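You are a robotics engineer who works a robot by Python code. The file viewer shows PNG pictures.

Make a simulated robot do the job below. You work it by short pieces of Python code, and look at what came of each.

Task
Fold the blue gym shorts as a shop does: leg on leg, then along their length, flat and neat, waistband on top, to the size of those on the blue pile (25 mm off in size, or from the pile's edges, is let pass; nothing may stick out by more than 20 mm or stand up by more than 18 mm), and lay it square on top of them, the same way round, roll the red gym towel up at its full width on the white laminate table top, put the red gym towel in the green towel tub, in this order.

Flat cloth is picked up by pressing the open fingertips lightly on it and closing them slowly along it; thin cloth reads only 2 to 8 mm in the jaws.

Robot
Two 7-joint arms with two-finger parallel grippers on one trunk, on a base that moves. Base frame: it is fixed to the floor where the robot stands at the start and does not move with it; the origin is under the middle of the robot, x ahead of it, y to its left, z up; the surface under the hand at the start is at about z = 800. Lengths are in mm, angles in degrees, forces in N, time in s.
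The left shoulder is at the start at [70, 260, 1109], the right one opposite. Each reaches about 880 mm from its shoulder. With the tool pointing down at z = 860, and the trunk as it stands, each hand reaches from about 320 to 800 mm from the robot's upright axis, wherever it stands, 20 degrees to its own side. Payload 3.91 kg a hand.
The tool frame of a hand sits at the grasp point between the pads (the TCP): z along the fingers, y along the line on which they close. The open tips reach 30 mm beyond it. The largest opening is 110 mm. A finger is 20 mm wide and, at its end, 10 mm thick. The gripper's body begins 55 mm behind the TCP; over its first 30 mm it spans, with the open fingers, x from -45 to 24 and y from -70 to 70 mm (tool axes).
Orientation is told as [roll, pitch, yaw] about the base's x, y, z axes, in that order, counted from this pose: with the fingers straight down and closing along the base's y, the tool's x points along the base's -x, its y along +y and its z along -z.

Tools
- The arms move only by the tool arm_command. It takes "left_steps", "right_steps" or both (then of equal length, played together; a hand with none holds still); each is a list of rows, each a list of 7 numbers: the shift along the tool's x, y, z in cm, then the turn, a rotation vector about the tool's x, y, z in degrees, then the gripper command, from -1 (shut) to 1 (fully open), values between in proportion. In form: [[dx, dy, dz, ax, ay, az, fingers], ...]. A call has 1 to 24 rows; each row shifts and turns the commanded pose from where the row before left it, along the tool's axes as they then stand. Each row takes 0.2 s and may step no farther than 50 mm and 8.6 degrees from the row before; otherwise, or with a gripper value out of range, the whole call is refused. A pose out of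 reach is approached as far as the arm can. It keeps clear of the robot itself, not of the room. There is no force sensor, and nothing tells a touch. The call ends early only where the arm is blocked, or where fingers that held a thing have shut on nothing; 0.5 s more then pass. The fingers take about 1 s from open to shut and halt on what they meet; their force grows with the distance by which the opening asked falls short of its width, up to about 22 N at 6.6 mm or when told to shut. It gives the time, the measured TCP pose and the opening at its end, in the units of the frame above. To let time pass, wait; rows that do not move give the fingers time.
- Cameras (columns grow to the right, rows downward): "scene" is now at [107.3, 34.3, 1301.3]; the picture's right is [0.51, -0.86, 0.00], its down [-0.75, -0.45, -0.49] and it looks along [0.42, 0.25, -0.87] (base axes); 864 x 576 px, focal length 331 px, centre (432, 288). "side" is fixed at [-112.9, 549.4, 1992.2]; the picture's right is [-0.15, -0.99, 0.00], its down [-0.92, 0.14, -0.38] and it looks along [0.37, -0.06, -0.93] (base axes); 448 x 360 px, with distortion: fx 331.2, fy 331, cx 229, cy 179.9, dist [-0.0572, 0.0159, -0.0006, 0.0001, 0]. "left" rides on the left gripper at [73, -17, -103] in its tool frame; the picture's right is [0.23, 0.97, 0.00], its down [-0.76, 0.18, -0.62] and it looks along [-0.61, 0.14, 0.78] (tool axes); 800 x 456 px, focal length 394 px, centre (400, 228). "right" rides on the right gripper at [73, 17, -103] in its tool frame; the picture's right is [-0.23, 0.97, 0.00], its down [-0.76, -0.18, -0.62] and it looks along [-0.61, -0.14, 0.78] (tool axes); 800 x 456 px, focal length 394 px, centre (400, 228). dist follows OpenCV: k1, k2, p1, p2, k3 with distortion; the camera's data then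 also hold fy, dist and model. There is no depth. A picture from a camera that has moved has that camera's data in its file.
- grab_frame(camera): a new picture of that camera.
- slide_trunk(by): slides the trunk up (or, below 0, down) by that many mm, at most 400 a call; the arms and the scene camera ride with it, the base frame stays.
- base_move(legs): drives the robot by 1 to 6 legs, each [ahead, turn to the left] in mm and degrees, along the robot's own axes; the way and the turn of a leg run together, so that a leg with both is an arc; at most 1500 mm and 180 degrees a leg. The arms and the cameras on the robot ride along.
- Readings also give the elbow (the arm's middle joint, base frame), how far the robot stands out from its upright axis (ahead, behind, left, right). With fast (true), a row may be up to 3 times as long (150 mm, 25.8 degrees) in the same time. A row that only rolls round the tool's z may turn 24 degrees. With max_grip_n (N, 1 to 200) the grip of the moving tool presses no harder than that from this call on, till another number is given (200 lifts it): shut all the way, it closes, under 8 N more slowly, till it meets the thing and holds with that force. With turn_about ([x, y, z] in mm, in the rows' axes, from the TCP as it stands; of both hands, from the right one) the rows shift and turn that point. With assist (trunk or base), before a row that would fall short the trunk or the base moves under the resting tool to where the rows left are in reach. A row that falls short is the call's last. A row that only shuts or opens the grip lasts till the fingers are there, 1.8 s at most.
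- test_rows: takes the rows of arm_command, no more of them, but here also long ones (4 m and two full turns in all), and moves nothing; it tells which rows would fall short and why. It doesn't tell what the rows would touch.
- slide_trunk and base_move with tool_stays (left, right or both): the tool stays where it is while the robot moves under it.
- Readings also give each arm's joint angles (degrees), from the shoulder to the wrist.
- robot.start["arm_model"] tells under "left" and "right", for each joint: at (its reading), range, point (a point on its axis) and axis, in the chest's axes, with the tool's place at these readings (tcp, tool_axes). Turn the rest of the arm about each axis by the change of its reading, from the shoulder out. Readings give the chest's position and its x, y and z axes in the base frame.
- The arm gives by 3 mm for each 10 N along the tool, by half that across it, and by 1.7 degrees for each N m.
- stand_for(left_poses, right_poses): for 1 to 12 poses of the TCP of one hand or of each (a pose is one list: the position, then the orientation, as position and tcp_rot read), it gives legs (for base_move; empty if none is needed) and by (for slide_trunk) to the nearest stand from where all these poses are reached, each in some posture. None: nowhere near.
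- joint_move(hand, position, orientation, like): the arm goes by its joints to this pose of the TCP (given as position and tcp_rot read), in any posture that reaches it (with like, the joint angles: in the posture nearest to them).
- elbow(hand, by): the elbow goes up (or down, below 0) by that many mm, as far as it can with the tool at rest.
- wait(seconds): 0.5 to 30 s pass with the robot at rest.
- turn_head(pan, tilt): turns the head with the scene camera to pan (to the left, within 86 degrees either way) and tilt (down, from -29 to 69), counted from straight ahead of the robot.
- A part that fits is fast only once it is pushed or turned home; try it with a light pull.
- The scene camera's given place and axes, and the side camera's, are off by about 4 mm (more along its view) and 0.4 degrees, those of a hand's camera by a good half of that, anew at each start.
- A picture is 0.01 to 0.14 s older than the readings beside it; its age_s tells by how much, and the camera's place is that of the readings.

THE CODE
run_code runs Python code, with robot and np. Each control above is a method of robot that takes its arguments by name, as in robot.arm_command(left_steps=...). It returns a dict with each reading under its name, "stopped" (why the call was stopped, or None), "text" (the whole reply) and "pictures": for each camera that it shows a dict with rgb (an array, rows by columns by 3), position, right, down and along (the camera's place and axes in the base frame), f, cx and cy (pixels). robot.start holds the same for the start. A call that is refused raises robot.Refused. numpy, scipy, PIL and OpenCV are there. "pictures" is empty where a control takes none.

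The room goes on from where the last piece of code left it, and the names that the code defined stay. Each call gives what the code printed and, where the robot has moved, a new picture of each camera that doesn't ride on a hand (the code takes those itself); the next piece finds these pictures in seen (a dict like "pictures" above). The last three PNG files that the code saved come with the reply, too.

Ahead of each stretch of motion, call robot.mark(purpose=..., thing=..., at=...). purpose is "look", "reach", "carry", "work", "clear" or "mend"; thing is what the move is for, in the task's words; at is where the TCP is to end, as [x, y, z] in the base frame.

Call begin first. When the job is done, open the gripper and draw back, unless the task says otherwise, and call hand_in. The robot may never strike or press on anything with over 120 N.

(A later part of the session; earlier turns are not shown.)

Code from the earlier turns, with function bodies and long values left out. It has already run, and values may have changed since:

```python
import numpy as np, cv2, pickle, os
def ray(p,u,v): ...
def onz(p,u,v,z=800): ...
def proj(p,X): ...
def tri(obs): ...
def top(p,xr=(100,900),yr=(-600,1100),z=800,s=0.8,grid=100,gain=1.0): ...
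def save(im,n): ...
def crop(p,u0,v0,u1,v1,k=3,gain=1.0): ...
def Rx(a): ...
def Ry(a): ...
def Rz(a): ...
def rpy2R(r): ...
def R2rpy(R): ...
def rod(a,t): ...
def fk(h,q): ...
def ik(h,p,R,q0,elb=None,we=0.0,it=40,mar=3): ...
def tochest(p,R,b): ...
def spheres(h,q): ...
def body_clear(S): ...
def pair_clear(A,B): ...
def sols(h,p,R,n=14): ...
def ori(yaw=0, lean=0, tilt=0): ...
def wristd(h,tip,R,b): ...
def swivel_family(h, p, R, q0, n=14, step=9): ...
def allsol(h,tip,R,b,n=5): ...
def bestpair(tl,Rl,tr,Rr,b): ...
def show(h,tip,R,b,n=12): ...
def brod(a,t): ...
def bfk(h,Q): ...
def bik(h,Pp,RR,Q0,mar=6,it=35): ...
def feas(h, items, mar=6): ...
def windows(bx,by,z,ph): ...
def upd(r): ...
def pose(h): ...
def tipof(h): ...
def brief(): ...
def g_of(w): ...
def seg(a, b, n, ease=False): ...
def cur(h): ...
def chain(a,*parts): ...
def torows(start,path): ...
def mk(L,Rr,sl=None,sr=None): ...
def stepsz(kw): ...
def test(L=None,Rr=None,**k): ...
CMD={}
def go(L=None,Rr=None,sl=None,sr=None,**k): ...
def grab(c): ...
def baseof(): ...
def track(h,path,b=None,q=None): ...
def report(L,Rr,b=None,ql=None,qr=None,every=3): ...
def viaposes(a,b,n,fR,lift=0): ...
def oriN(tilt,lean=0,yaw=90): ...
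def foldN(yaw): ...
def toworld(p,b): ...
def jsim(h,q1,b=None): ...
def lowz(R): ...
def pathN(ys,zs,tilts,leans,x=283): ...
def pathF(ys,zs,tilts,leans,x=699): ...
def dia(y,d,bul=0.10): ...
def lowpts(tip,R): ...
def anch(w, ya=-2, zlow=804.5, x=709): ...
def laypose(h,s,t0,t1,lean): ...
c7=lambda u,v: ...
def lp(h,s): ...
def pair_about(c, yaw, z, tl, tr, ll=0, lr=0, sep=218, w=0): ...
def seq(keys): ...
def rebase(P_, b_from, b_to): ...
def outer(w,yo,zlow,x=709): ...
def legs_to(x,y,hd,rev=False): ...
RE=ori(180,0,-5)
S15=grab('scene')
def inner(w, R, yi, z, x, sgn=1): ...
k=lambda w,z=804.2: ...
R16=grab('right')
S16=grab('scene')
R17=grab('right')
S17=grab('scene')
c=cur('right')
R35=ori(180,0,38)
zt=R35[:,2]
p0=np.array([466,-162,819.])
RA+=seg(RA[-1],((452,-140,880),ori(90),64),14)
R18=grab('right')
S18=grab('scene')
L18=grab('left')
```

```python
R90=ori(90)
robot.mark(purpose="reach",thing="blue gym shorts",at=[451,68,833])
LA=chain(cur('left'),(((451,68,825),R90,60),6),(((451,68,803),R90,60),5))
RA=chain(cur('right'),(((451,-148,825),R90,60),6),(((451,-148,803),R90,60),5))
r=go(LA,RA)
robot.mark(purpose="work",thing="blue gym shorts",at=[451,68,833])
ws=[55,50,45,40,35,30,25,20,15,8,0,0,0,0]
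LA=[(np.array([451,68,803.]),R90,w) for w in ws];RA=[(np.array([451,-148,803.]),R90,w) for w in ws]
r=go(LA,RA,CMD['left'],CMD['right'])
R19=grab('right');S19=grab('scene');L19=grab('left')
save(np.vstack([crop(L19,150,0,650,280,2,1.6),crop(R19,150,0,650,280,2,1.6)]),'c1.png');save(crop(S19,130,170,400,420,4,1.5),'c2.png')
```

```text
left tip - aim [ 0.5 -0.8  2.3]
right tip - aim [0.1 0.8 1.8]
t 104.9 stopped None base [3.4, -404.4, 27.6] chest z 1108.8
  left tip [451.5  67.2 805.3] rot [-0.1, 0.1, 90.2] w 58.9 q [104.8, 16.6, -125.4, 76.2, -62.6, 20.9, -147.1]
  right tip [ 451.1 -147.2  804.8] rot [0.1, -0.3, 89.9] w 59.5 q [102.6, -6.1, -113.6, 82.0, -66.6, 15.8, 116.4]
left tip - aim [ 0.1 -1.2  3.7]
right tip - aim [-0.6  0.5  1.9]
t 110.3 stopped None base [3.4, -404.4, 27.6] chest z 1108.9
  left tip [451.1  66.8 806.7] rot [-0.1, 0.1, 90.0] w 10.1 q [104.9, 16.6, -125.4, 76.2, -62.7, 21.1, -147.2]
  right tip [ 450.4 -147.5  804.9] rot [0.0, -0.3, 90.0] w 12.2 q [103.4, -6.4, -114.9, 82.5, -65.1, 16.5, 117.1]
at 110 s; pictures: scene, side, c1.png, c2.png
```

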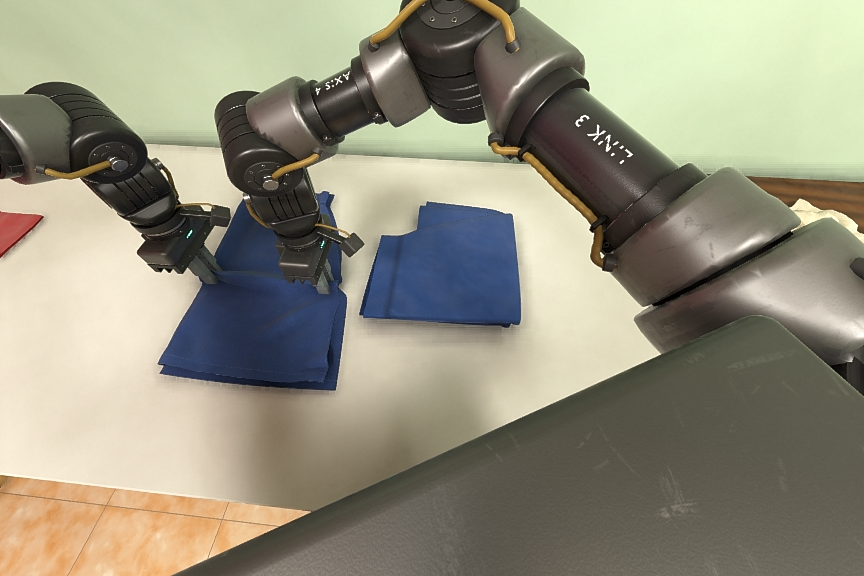

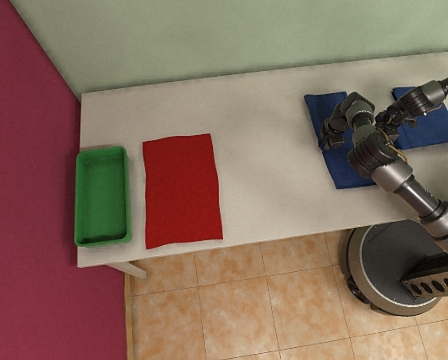

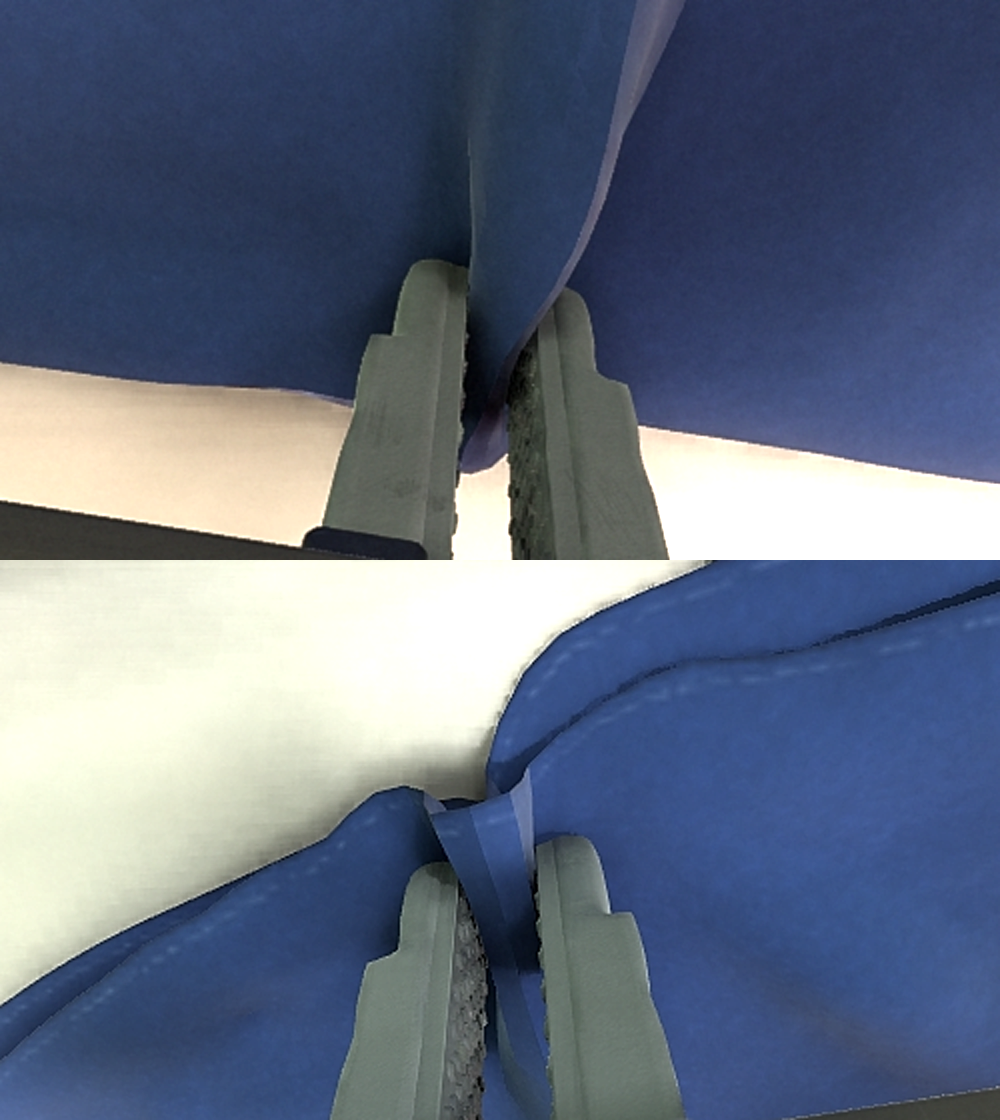

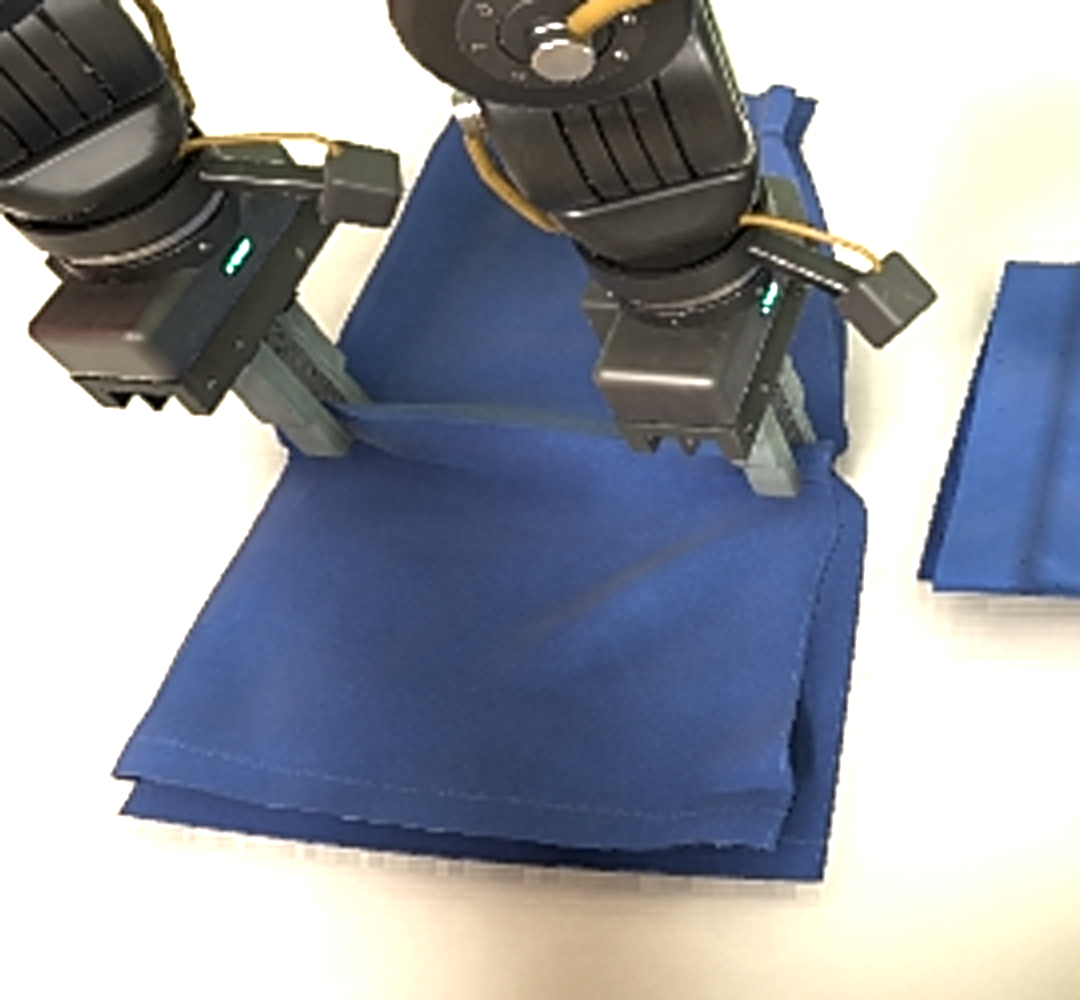

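```python
robot.mark(purpose="work",thing="blue gym shorts",at=[451,45,1130])
LA=chain(CMD['left'],(((451,68,815),R90,0),2),(((451,66,905),R90,0),7))
RA=chain(CMD['right'],(((451,-148,815),R90,0),2),(((451,-150,905),R90,0),7))
r=go(LA,RA,CMD['left'],CMD['right'])
R19=grab('right');S19=grab('scene');L19=grab('left')
save(np.vstack([crop(L19,150,0,650,280,2,1.6),crop(R19,150,0,650,280,2,1.6)]),'c1.png');save(crop(S19,130,170,400,420,4,1.5),'c2.png')
save(crop(grab('side'),280,60,448,240,5,1.5),'c3.png')
```

```text
left tip - aim [ 0.5 -0.8  0.2]
right tip - aim [ 0.5 -0.1  0.9]
t 112.6 stopped None base [3.4, -404.4, 27.6] chest z 1108.9
  left tip [451.5  65.2 905.2] rot [-0.1, 0.1, 90.0] w 9.1 q [114.8, 16.4, -123.7, 76.9, -69.6, 29.0, -148.8]
  right tip [ 451.5 -150.1  905.9] rot [0.1, -0.2, 90.0] w 12.2 q [113.1, -4.5, -108.5, 83.7, -72.0, 25.1, 116.0]
at 113 s; pictures: scene, side, c1.png, c2.png, c3.png
```

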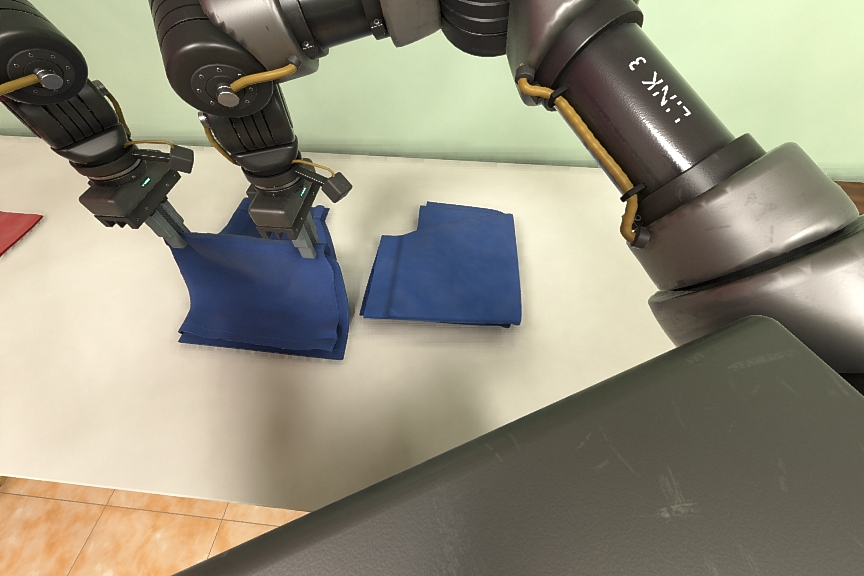

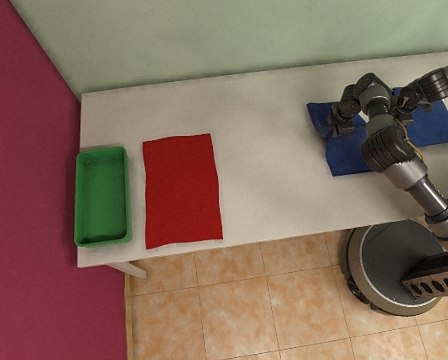

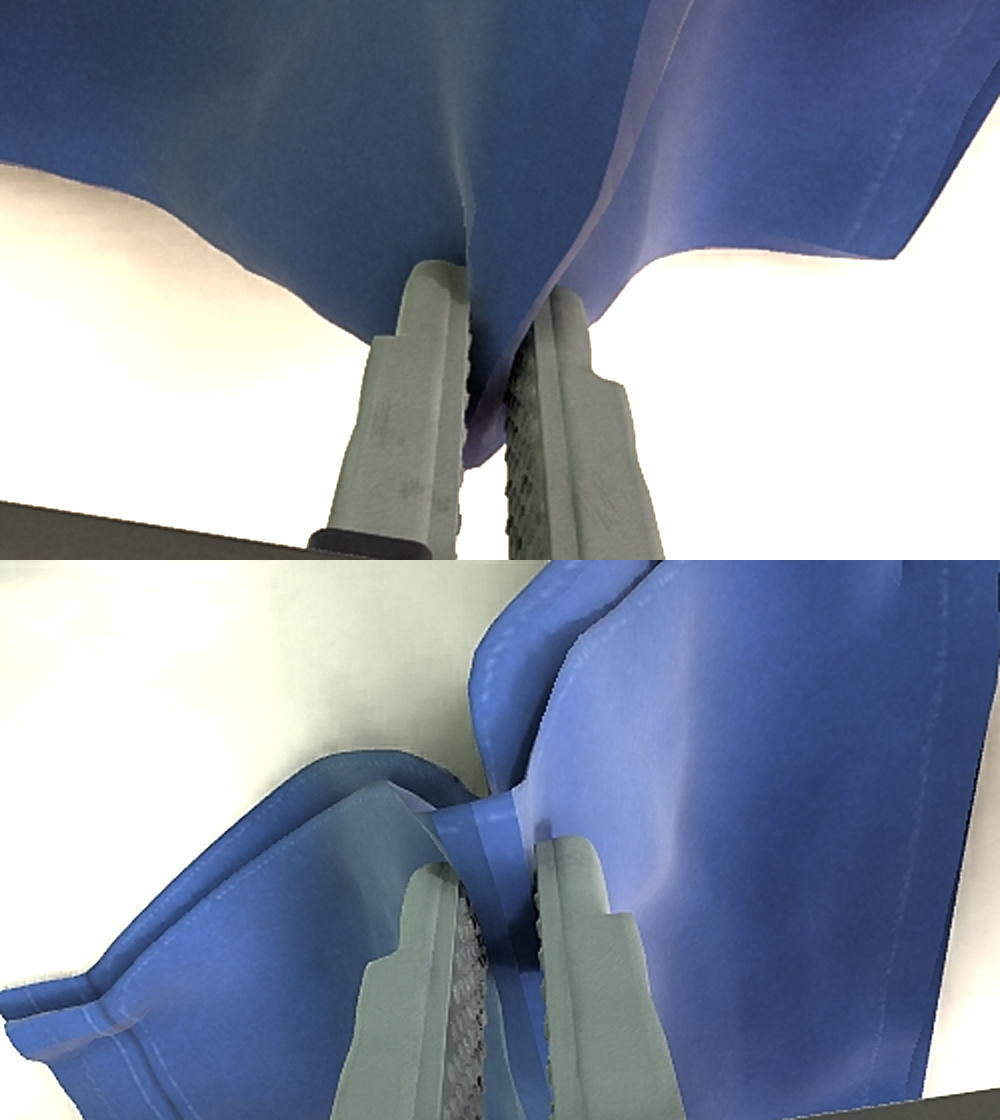

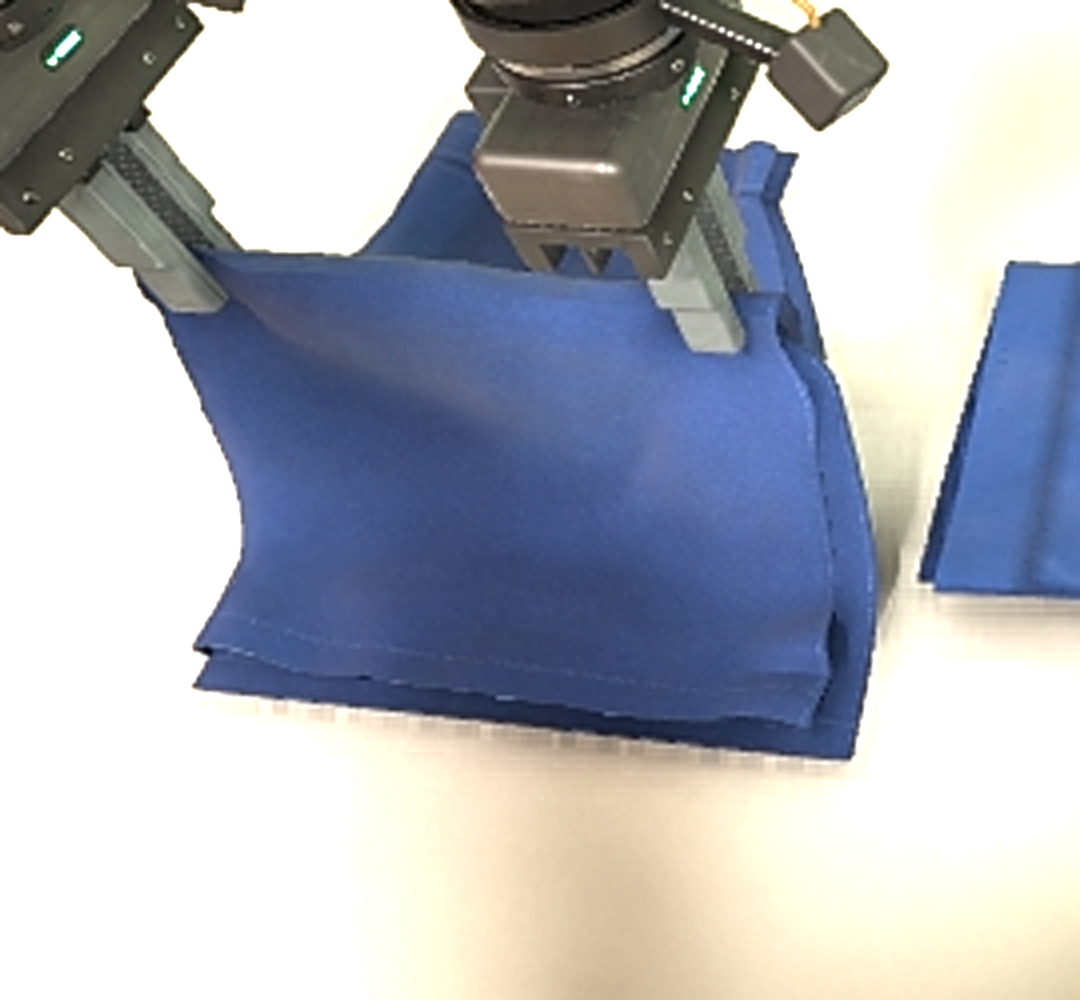

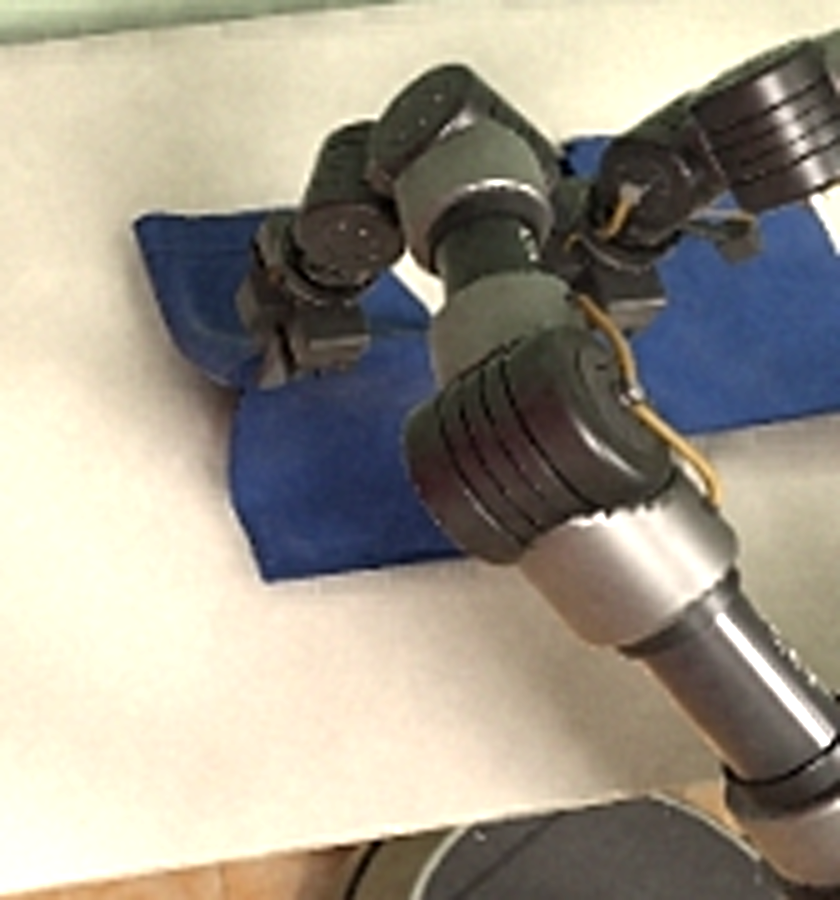

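```python
def pair_about(c,yaw,z,tl,tr,ll=0,lr=0,sep=216,w=0):
    u=Rz(yaw-90)@np.array([0,1,0.]);Q=Rz(yaw-180)
    c=np.array([c[0],c[1],z],float)
    return (c+u*sep/2,Q@ori(180,ll,tl),w),(c-u*sep/2,Q@ori(180,lr,tr),w)
K=[((451,-42,90,905,0,0,0,0),0),((451,-46,90,1050,0,0,0,0),8),((453,-56,92,1095,0,0,0,0),3),((490,-115,135,1097,0,10,0,4),7),((524,-178,180,1092,0,20,0,8),6)]
LA,RA=seq(K)
report(LA,RA,every=4);t=test(LA,RA)
```

```text
0 [119, 15, -128, 78, -66, 33, -147] 0 [119, -6, -114, 85, -65, 31, 119] 0 pair 67 body 72 30
4 [126, 12, -132, 74, -68, 43, -150] 0 [130, -7, -119, 84, -61, 43, 119] 0 pair 67 body 61 18
8 [132, 7, -136, 67, -73, 53, -157] 0 [138, -8, -122, 79, -60, 54, 114] 0 pair 67 body 48 10
12 [138, 6, -136, 71, -71, 56, -139] 0 [141, -7, -128, 76, -61, 57, 94] 0 pair 64 body 44 11
16 [142, 8, -130, 84, -66, 54, -100] 0 [139, -3, -129, 74, -64, 49, 63] 0 pair 58 body 45 21
20 [143, 5, -122, 91, -63, 52, -56] 0 [135, 4, -125, 73, -61, 39, 33] 0 pair 52 body 38 38
23 [143, -2, -117, 90, -61, 53, -25] 0 [131, 10, -122, 71, -57, 37, 9] 0 pair 49 body 22 52
left_steps 24 max mm 25.1 max deg 7.5
right_steps 24 max mm 18.1 max deg 7.6
every row is in reach
at 113 s; pictures: scene, side
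```

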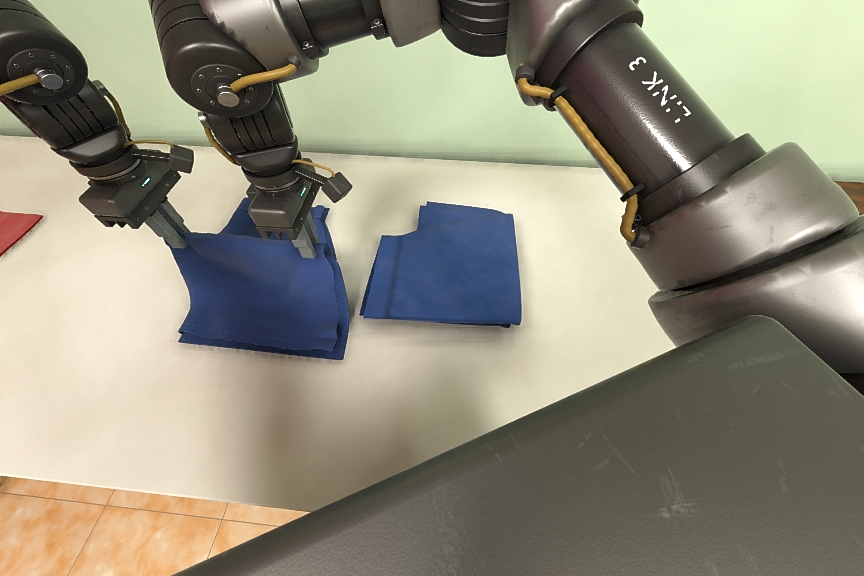

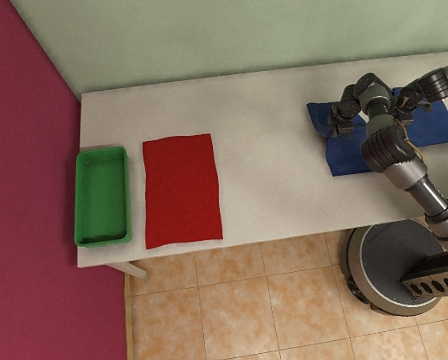

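```python
robot.mark(purpose="carry",thing="blue gym shorts",at=[416,-178,1122])
r=go(LA,RA,CMD['left'],CMD['right'])
R20=grab('right');S20=grab('scene');L20=grab('left');D20=grab('side')
save(np.vstack([crop(L20,0,0,800,400,1.2,1.6),crop(R20,0,0,800,400,1.2,1.6)]),'c1.png');save(crop(S20,150,60,560,400,3,1.5),'c2.png')
save(crop(D20,280,40,448,220,5,1.5),'c3.png')
```

```text
left tip - aim [-0.9 -0.5  0.1]
right tip - aim [0.1 0.6 0.6]
t 118.9 stopped None base [3.4, -404.4, 27.6] chest z 1109.0
  left tip [ 415.1 -178.5 1092.1] rot [0.1, 0.0, 179.9] w 6.7 q [139.5, -1.2, -111.5, 87.6, -69.7, 50.5, -29.1]
  right tip [ 632.1 -177.4 1092.6] rot [-20.6, 7.4, 177.3] w 10.9 q [132.7, 8.8, -127.4, 72.2, -49.6, 39.7, 13.0]
at 120 s; pictures: scene, side, c1.png, c2.png, c3.png
```

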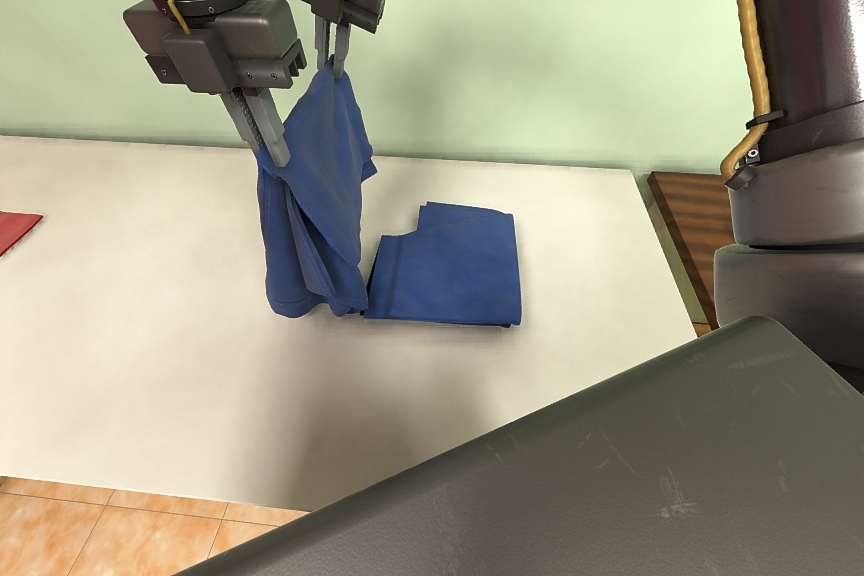

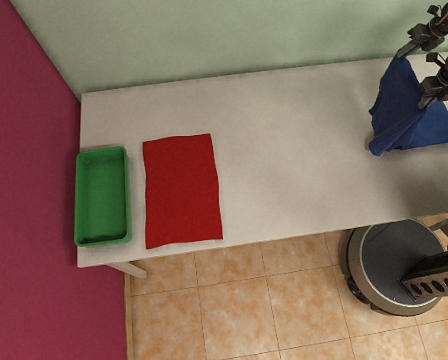

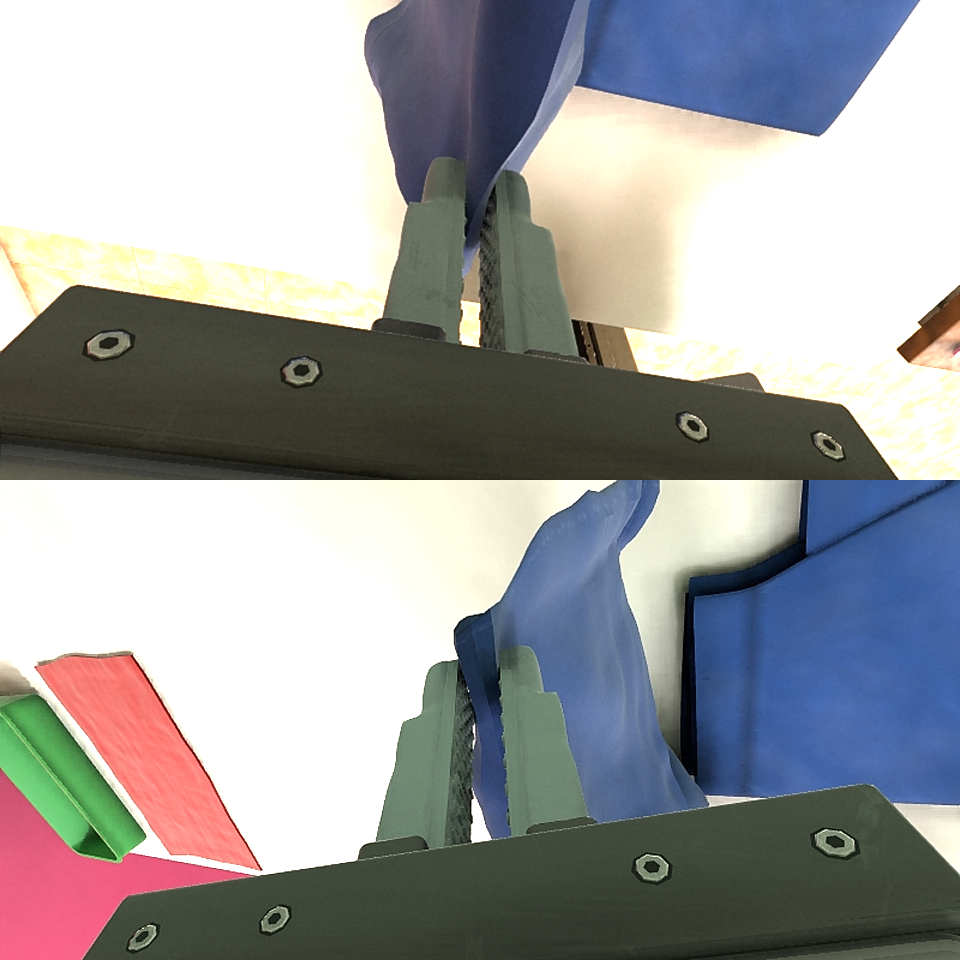

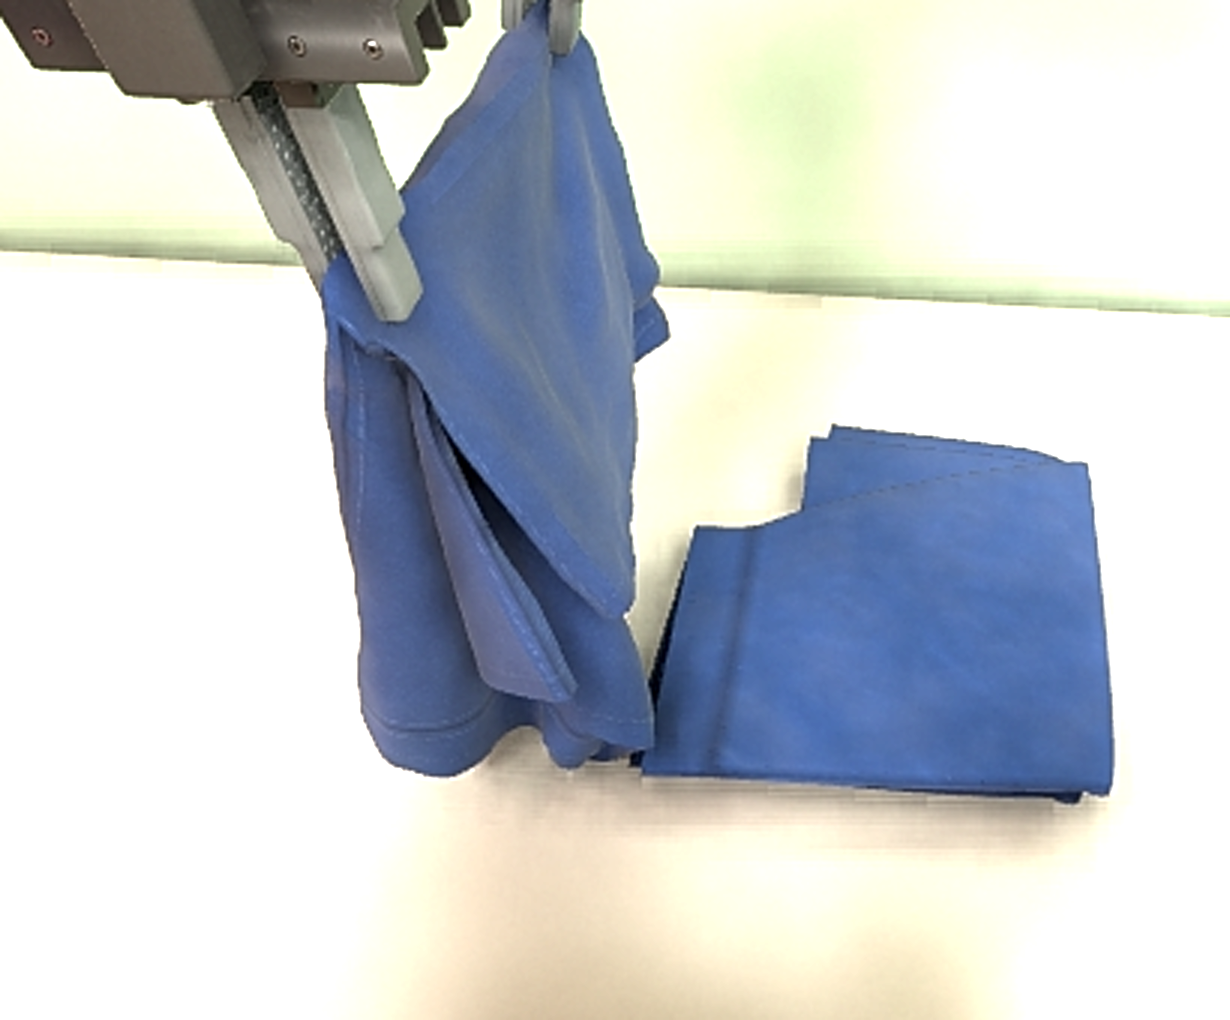

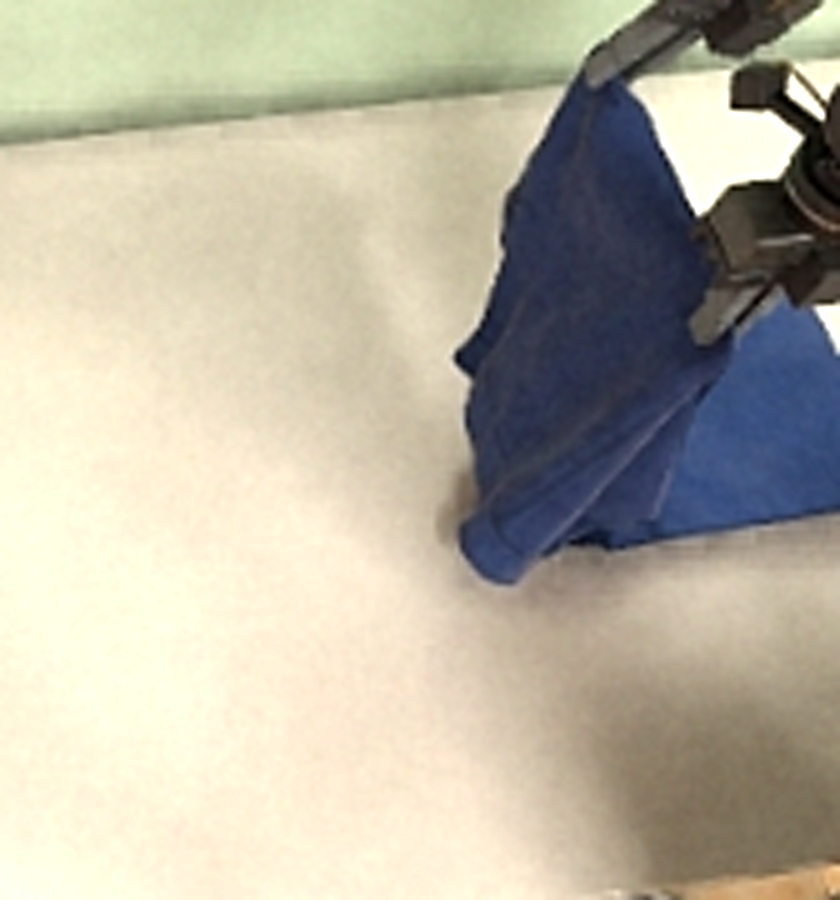

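```python
brief()
R21=grab('right');S21=grab('scene');L21=grab('left');D21=grab('side')
save(crop(S21,235,40,405,340,5,1.9),'c1.png')
save(crop(D21,350,40,448,170,9,2.2),'c2.png')
save(np.vstack([crop(L21,250,0,550,260,2.5,1.8),crop(R21,320,0,620,300,2.5,1.5)]),'c3.png')
```

```text
t 118.9 stopped None base [3.4, -404.4, 27.6] chest z 1109.0
  left tip [ 415.1 -178.5 1092.1] rot [0.1, 0.0, 179.9] w 6.7 q [139.5, -1.2, -111.5, 87.6, -69.7, 50.5, -29.1]
  right tip [ 632.1 -177.4 1092.6] rot [-20.6, 7.4, 177.3] w 10.9 q [132.7, 8.8, -127.4, 72.2, -49.6, 39.7, 13.0]
at 122 s; pictures: c1.png, c2.png, c3.png
```

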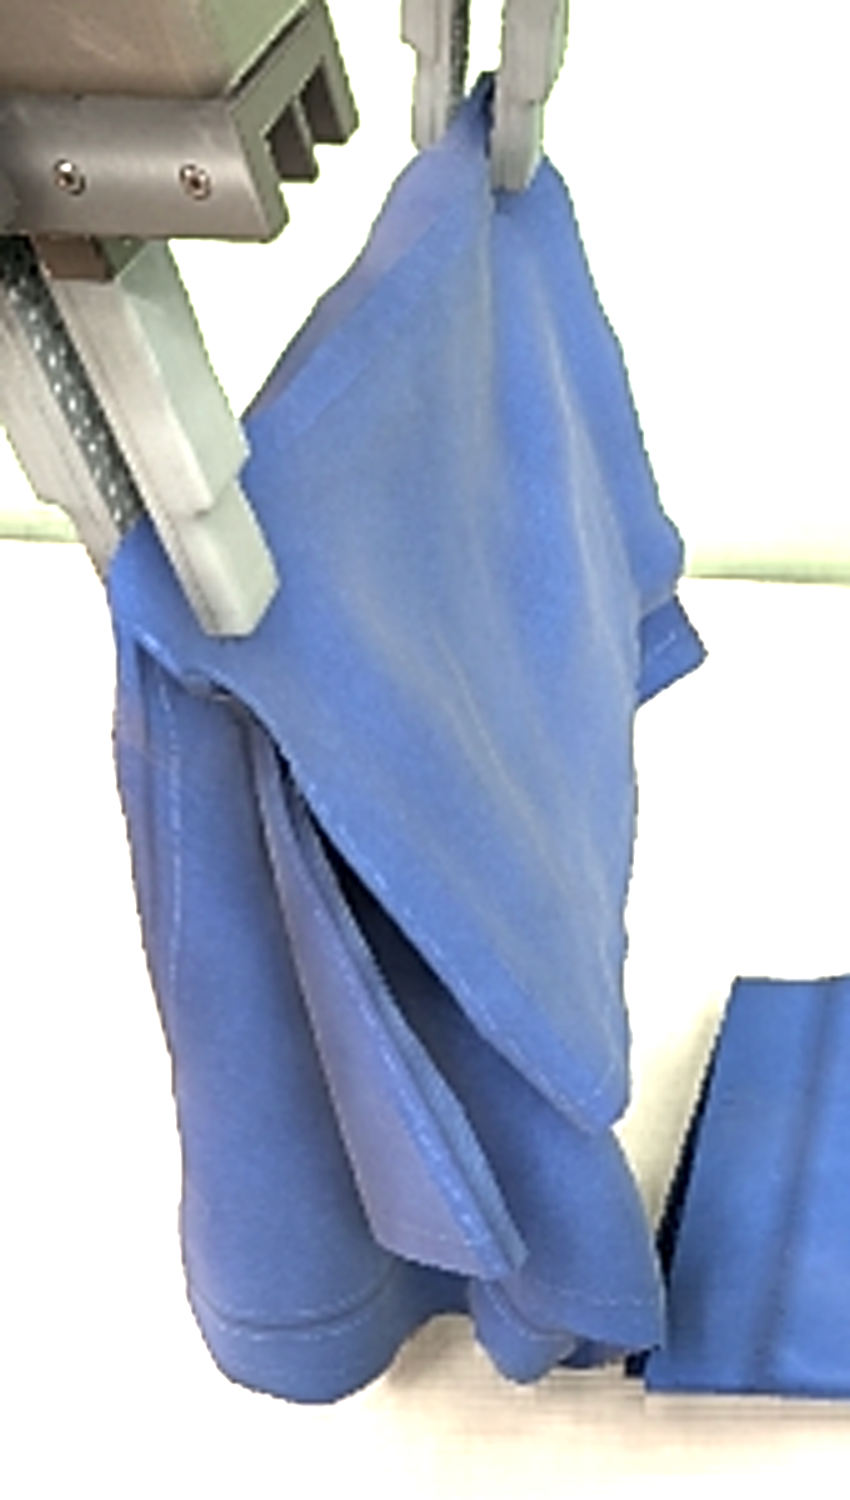

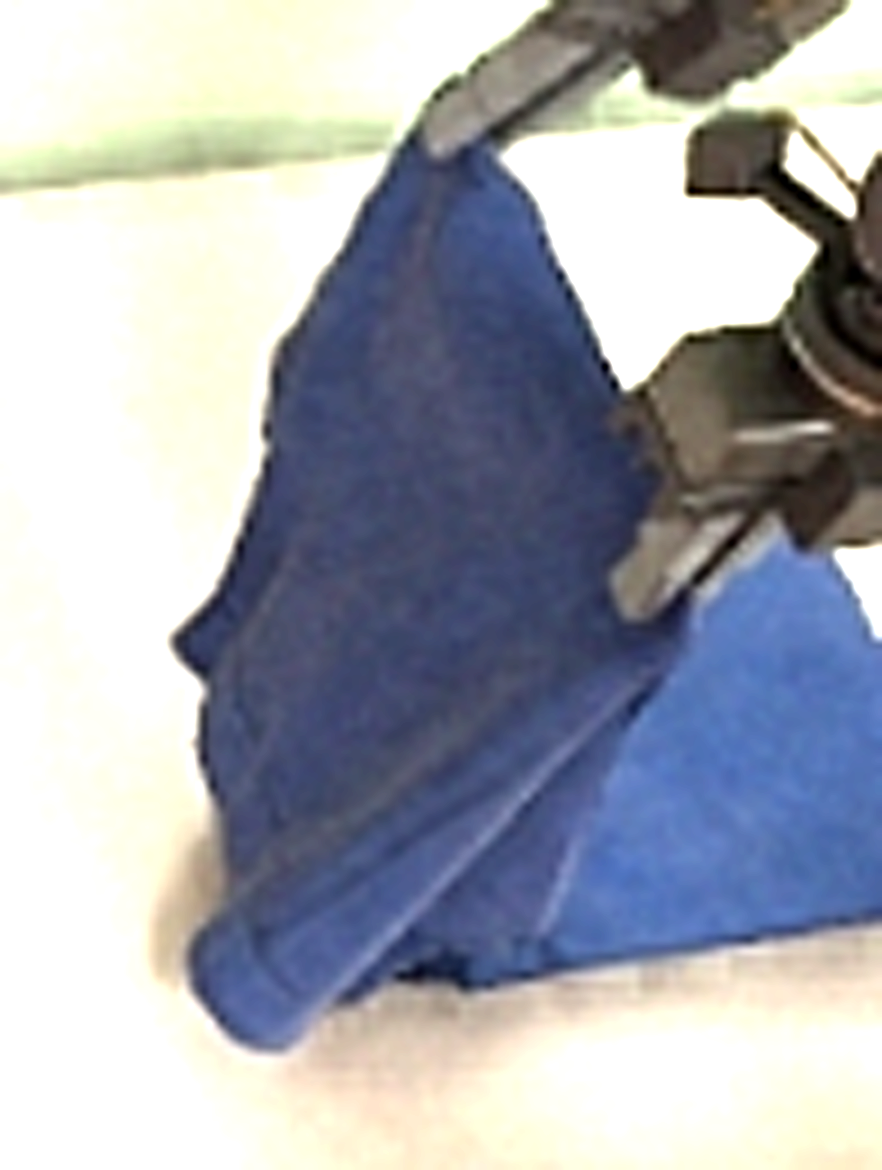

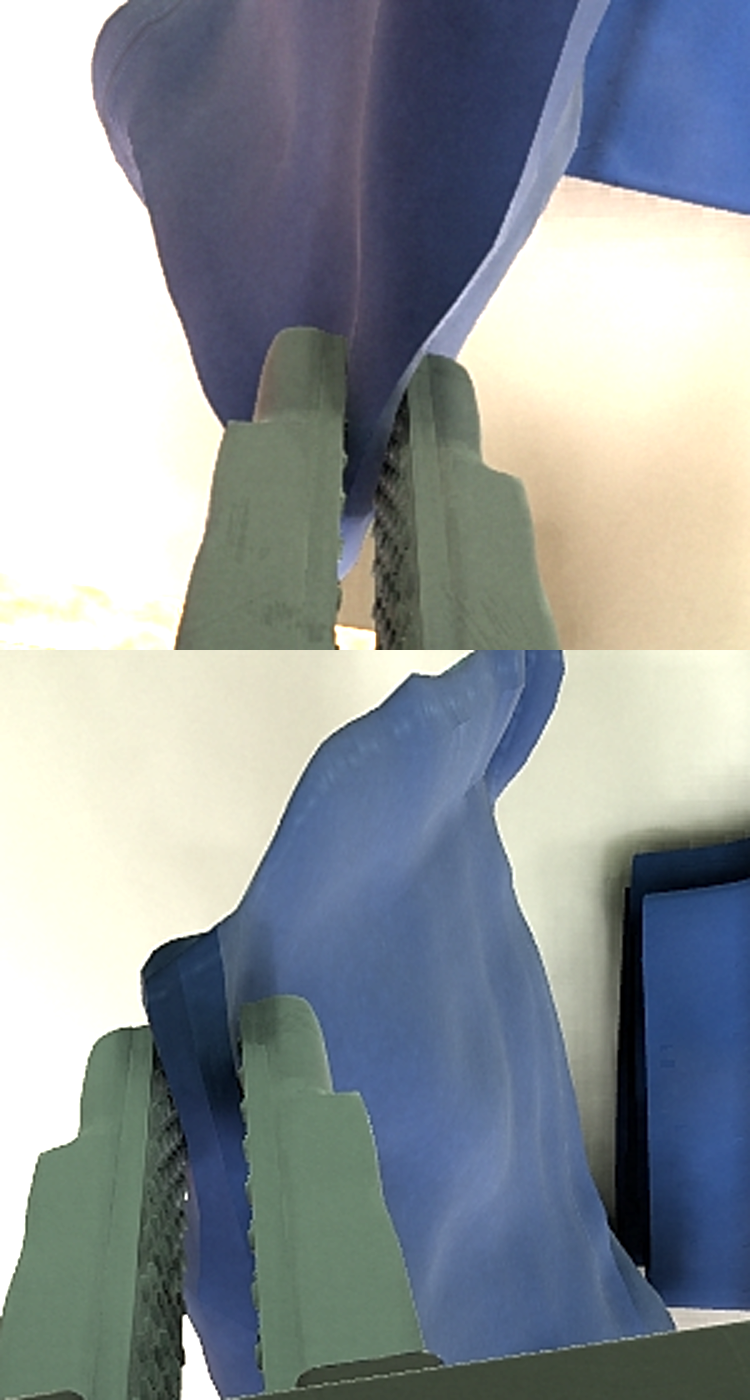

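```python
c5=lambda u,v:(235+u/5,40+v/5)
def atdist(p,u,v,c,L):
    o,d=ray(p,u,v);b_=d@(o-np.array(c));disc=b_*b_-((o-c)@(o-c)-L*L)
    return (o+d*(-b_+np.sqrt(max(disc,0)))).round()
cr=onz(S21,*c5(205,690),1088);print('crotch',cr.round())
print('top leg inner corner',atdist(S21,*c5(610,1130),cr,188))
print('low leg inner corner',atdist(S21,*c5(505,1280),cr,188))
for z in (850,870,890,910): print(z,'flute',onz(S21,*c5(660,1348),z).round(),onz(R21,592,271,z).round(),'wb loop',onz(S21,*c5(290,1400),z).round(),onz(D21,350+275/9,40+1050/9,z).round())
print('flute',tri([(S21,*c5(660,1348)),(R21,592,271)]))
print('wb loop',tri([(S21,*c5(290,1400)),(D21,350+275/9,40+1050/9)]))
print('outer hem low',tri([(S21,*c5(706,655)),(R21,320+562/2.5,2)]))
print('wb outer corner',atdist(D21,350+172/9,40+640/9,np.array([650,-178,1110.]),285))
save(crop(R21,300,0,700,300,3,1.3),'c1.png')
save(crop(S21,255,215,385,330,9,2.2),'c2.png')
```

```text
crotch [ 399. -182. 1088.]
top leg inner corner [ 428. -229.  908.]
low leg inner corner [ 374. -209.  904.]
850 flute [ 386. -244.  850.] [ 395. -248.  850.] wb loop [ 356. -131.  850.] [ 356. -115.  850.]
870 flute [ 375. -250.  870.] [ 411. -248.  870.] wb loop [ 346. -142.  870.] [ 348. -103.  870.]
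890 flute [ 363. -255.  890.] [ 427. -248.  890.] wb loop [ 336. -153.  890.] [340. -92. 890.]
910 flute [ 351. -261.  910.] [ 443. -248.  910.] wb loop [ 325. -163.  910.] [331. -80. 910.]
flute (array([ 389.8, -245.3,  844.5]), [3.0, 3.0])
wb loop (array([ 362.8, -123.6,  835.4]), [0.8, 0.8])
outer hem low (array([ 663. , -215.5,  910.9]), [1.6, 1.6])
wb outer corner [ 571. -142.  839.]
at 122 s; pictures: c1.png, c2.png
```

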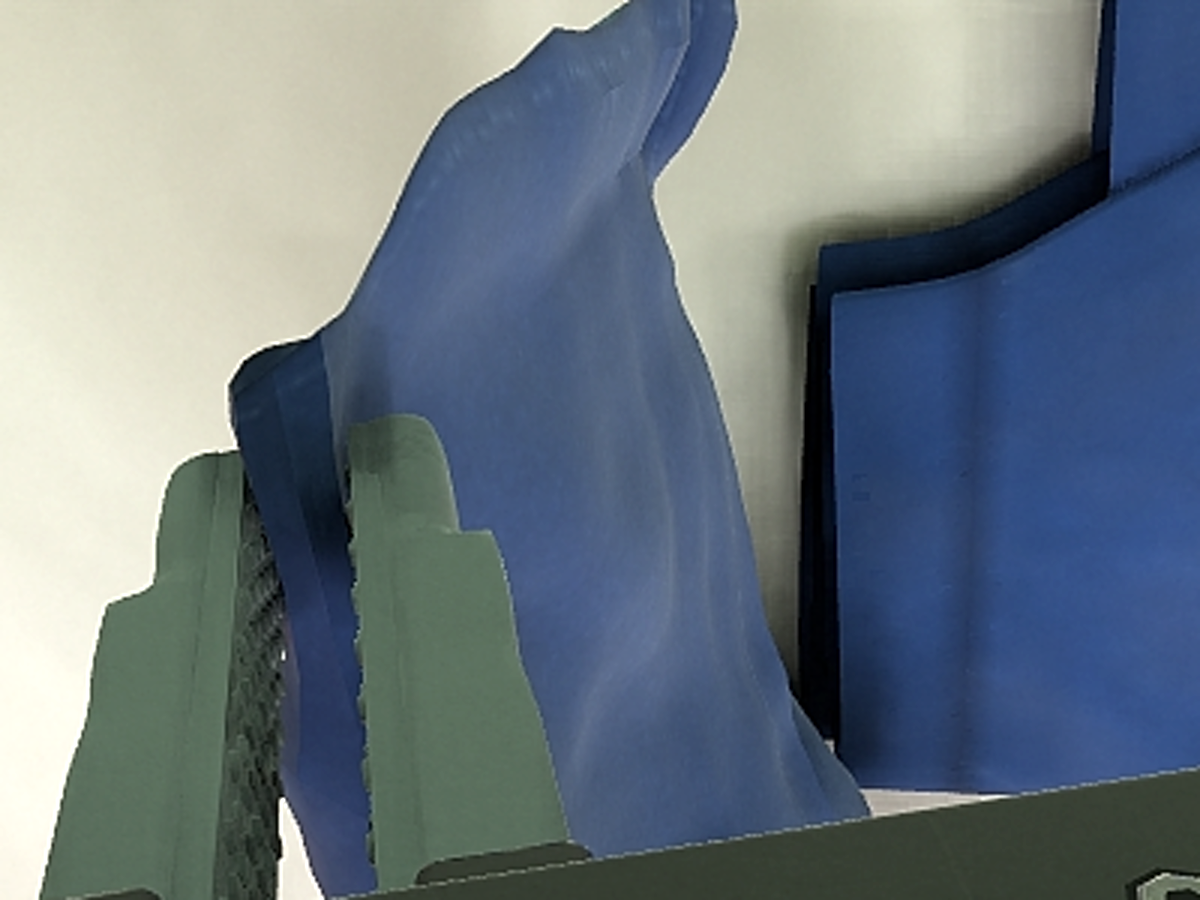

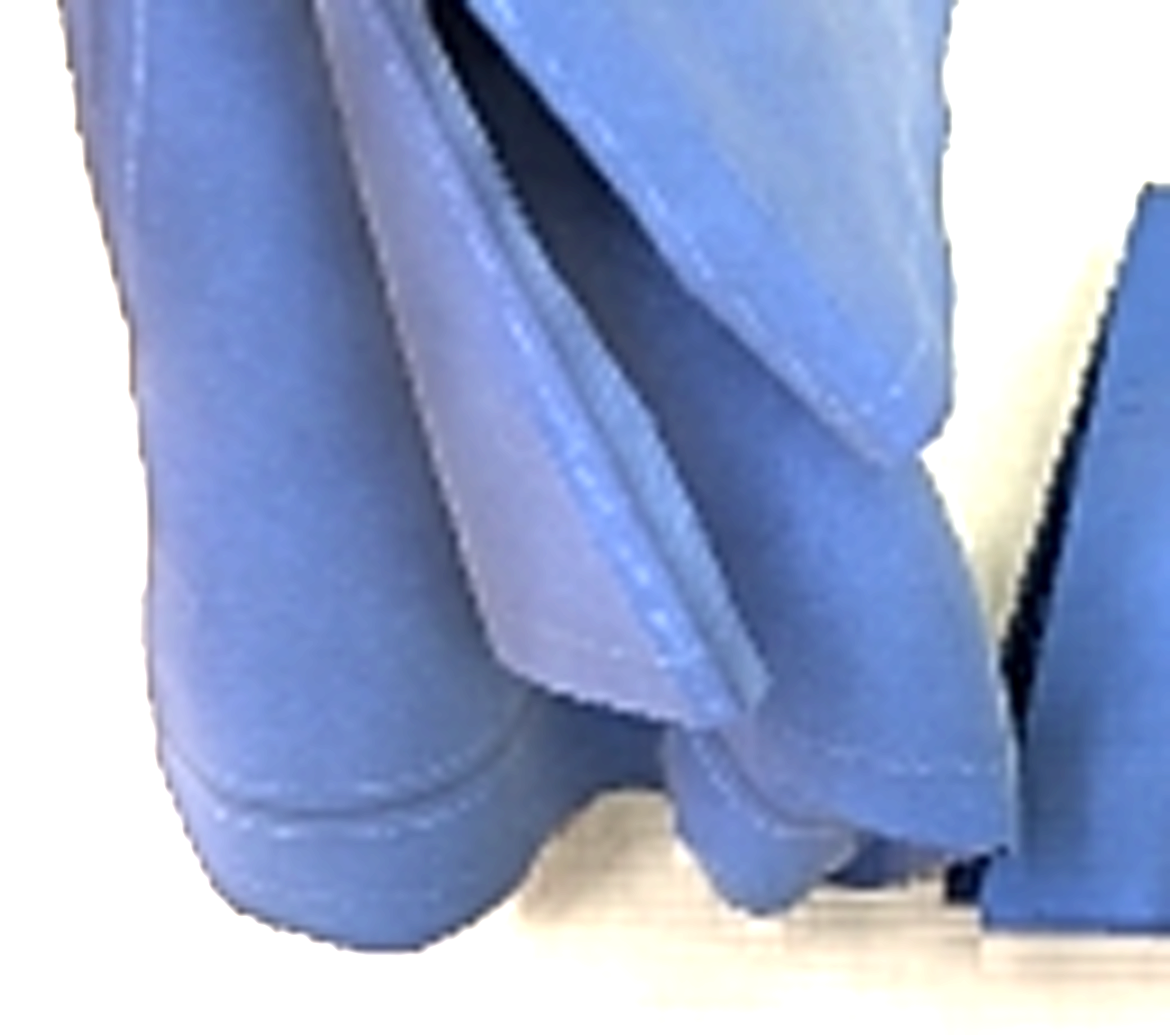

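```python
c9=lambda u,v:(350+u/9,40+v/9)
print('low inner corner',tri([(S21,*c5(510,1275)),(D21,*c9(545,935))]))
im=cv2.resize(np.ascontiguousarray(np.mean([grab('side')['rgb'].astype(float) for _ in range(4)],0)[95:170,360:435]),None,fx=14,fy=14,interpolation=cv2.INTER_CUBIC)
im=np.clip(255*(np.clip(im,0,255)/110)**0.8,0,255).astype(np.uint8)
def epi(im,pa,uv,pb,off,k,zs,col):
    for z in zs:
        u,v=(proj(pb,onz(pa,*uv,z))-off)*k
        cv2.circle(im,(int(u),int(v)),4,col,-1);cv2.putText(im,str(z),(int(u)+5,int(v)),0,0.45,col,1)
im2=im.copy()
epi(im2,S21,c5(660,1348),D21,np.array([360,95]),14,(810,840,870,900),(255,0,0))
epi(im2,S21,c5(520,1380),D21,np.array([360,95]),14,(800,830,860),(255,255,0))
epi(im2,S21,c5(505,1278),D21,np.array([360,95]),14,(860,890,920),(0,255,0))
save(im2,'c1.png')
im=crop(S21,235,40,405,340,4,1.9);save(im,'c2.png')
```

```text
low inner corner (array([ 368.8, -212.8,  909.8]), [2.4, 2.4])
at 122 s; pictures: c1.png, c2.png
```

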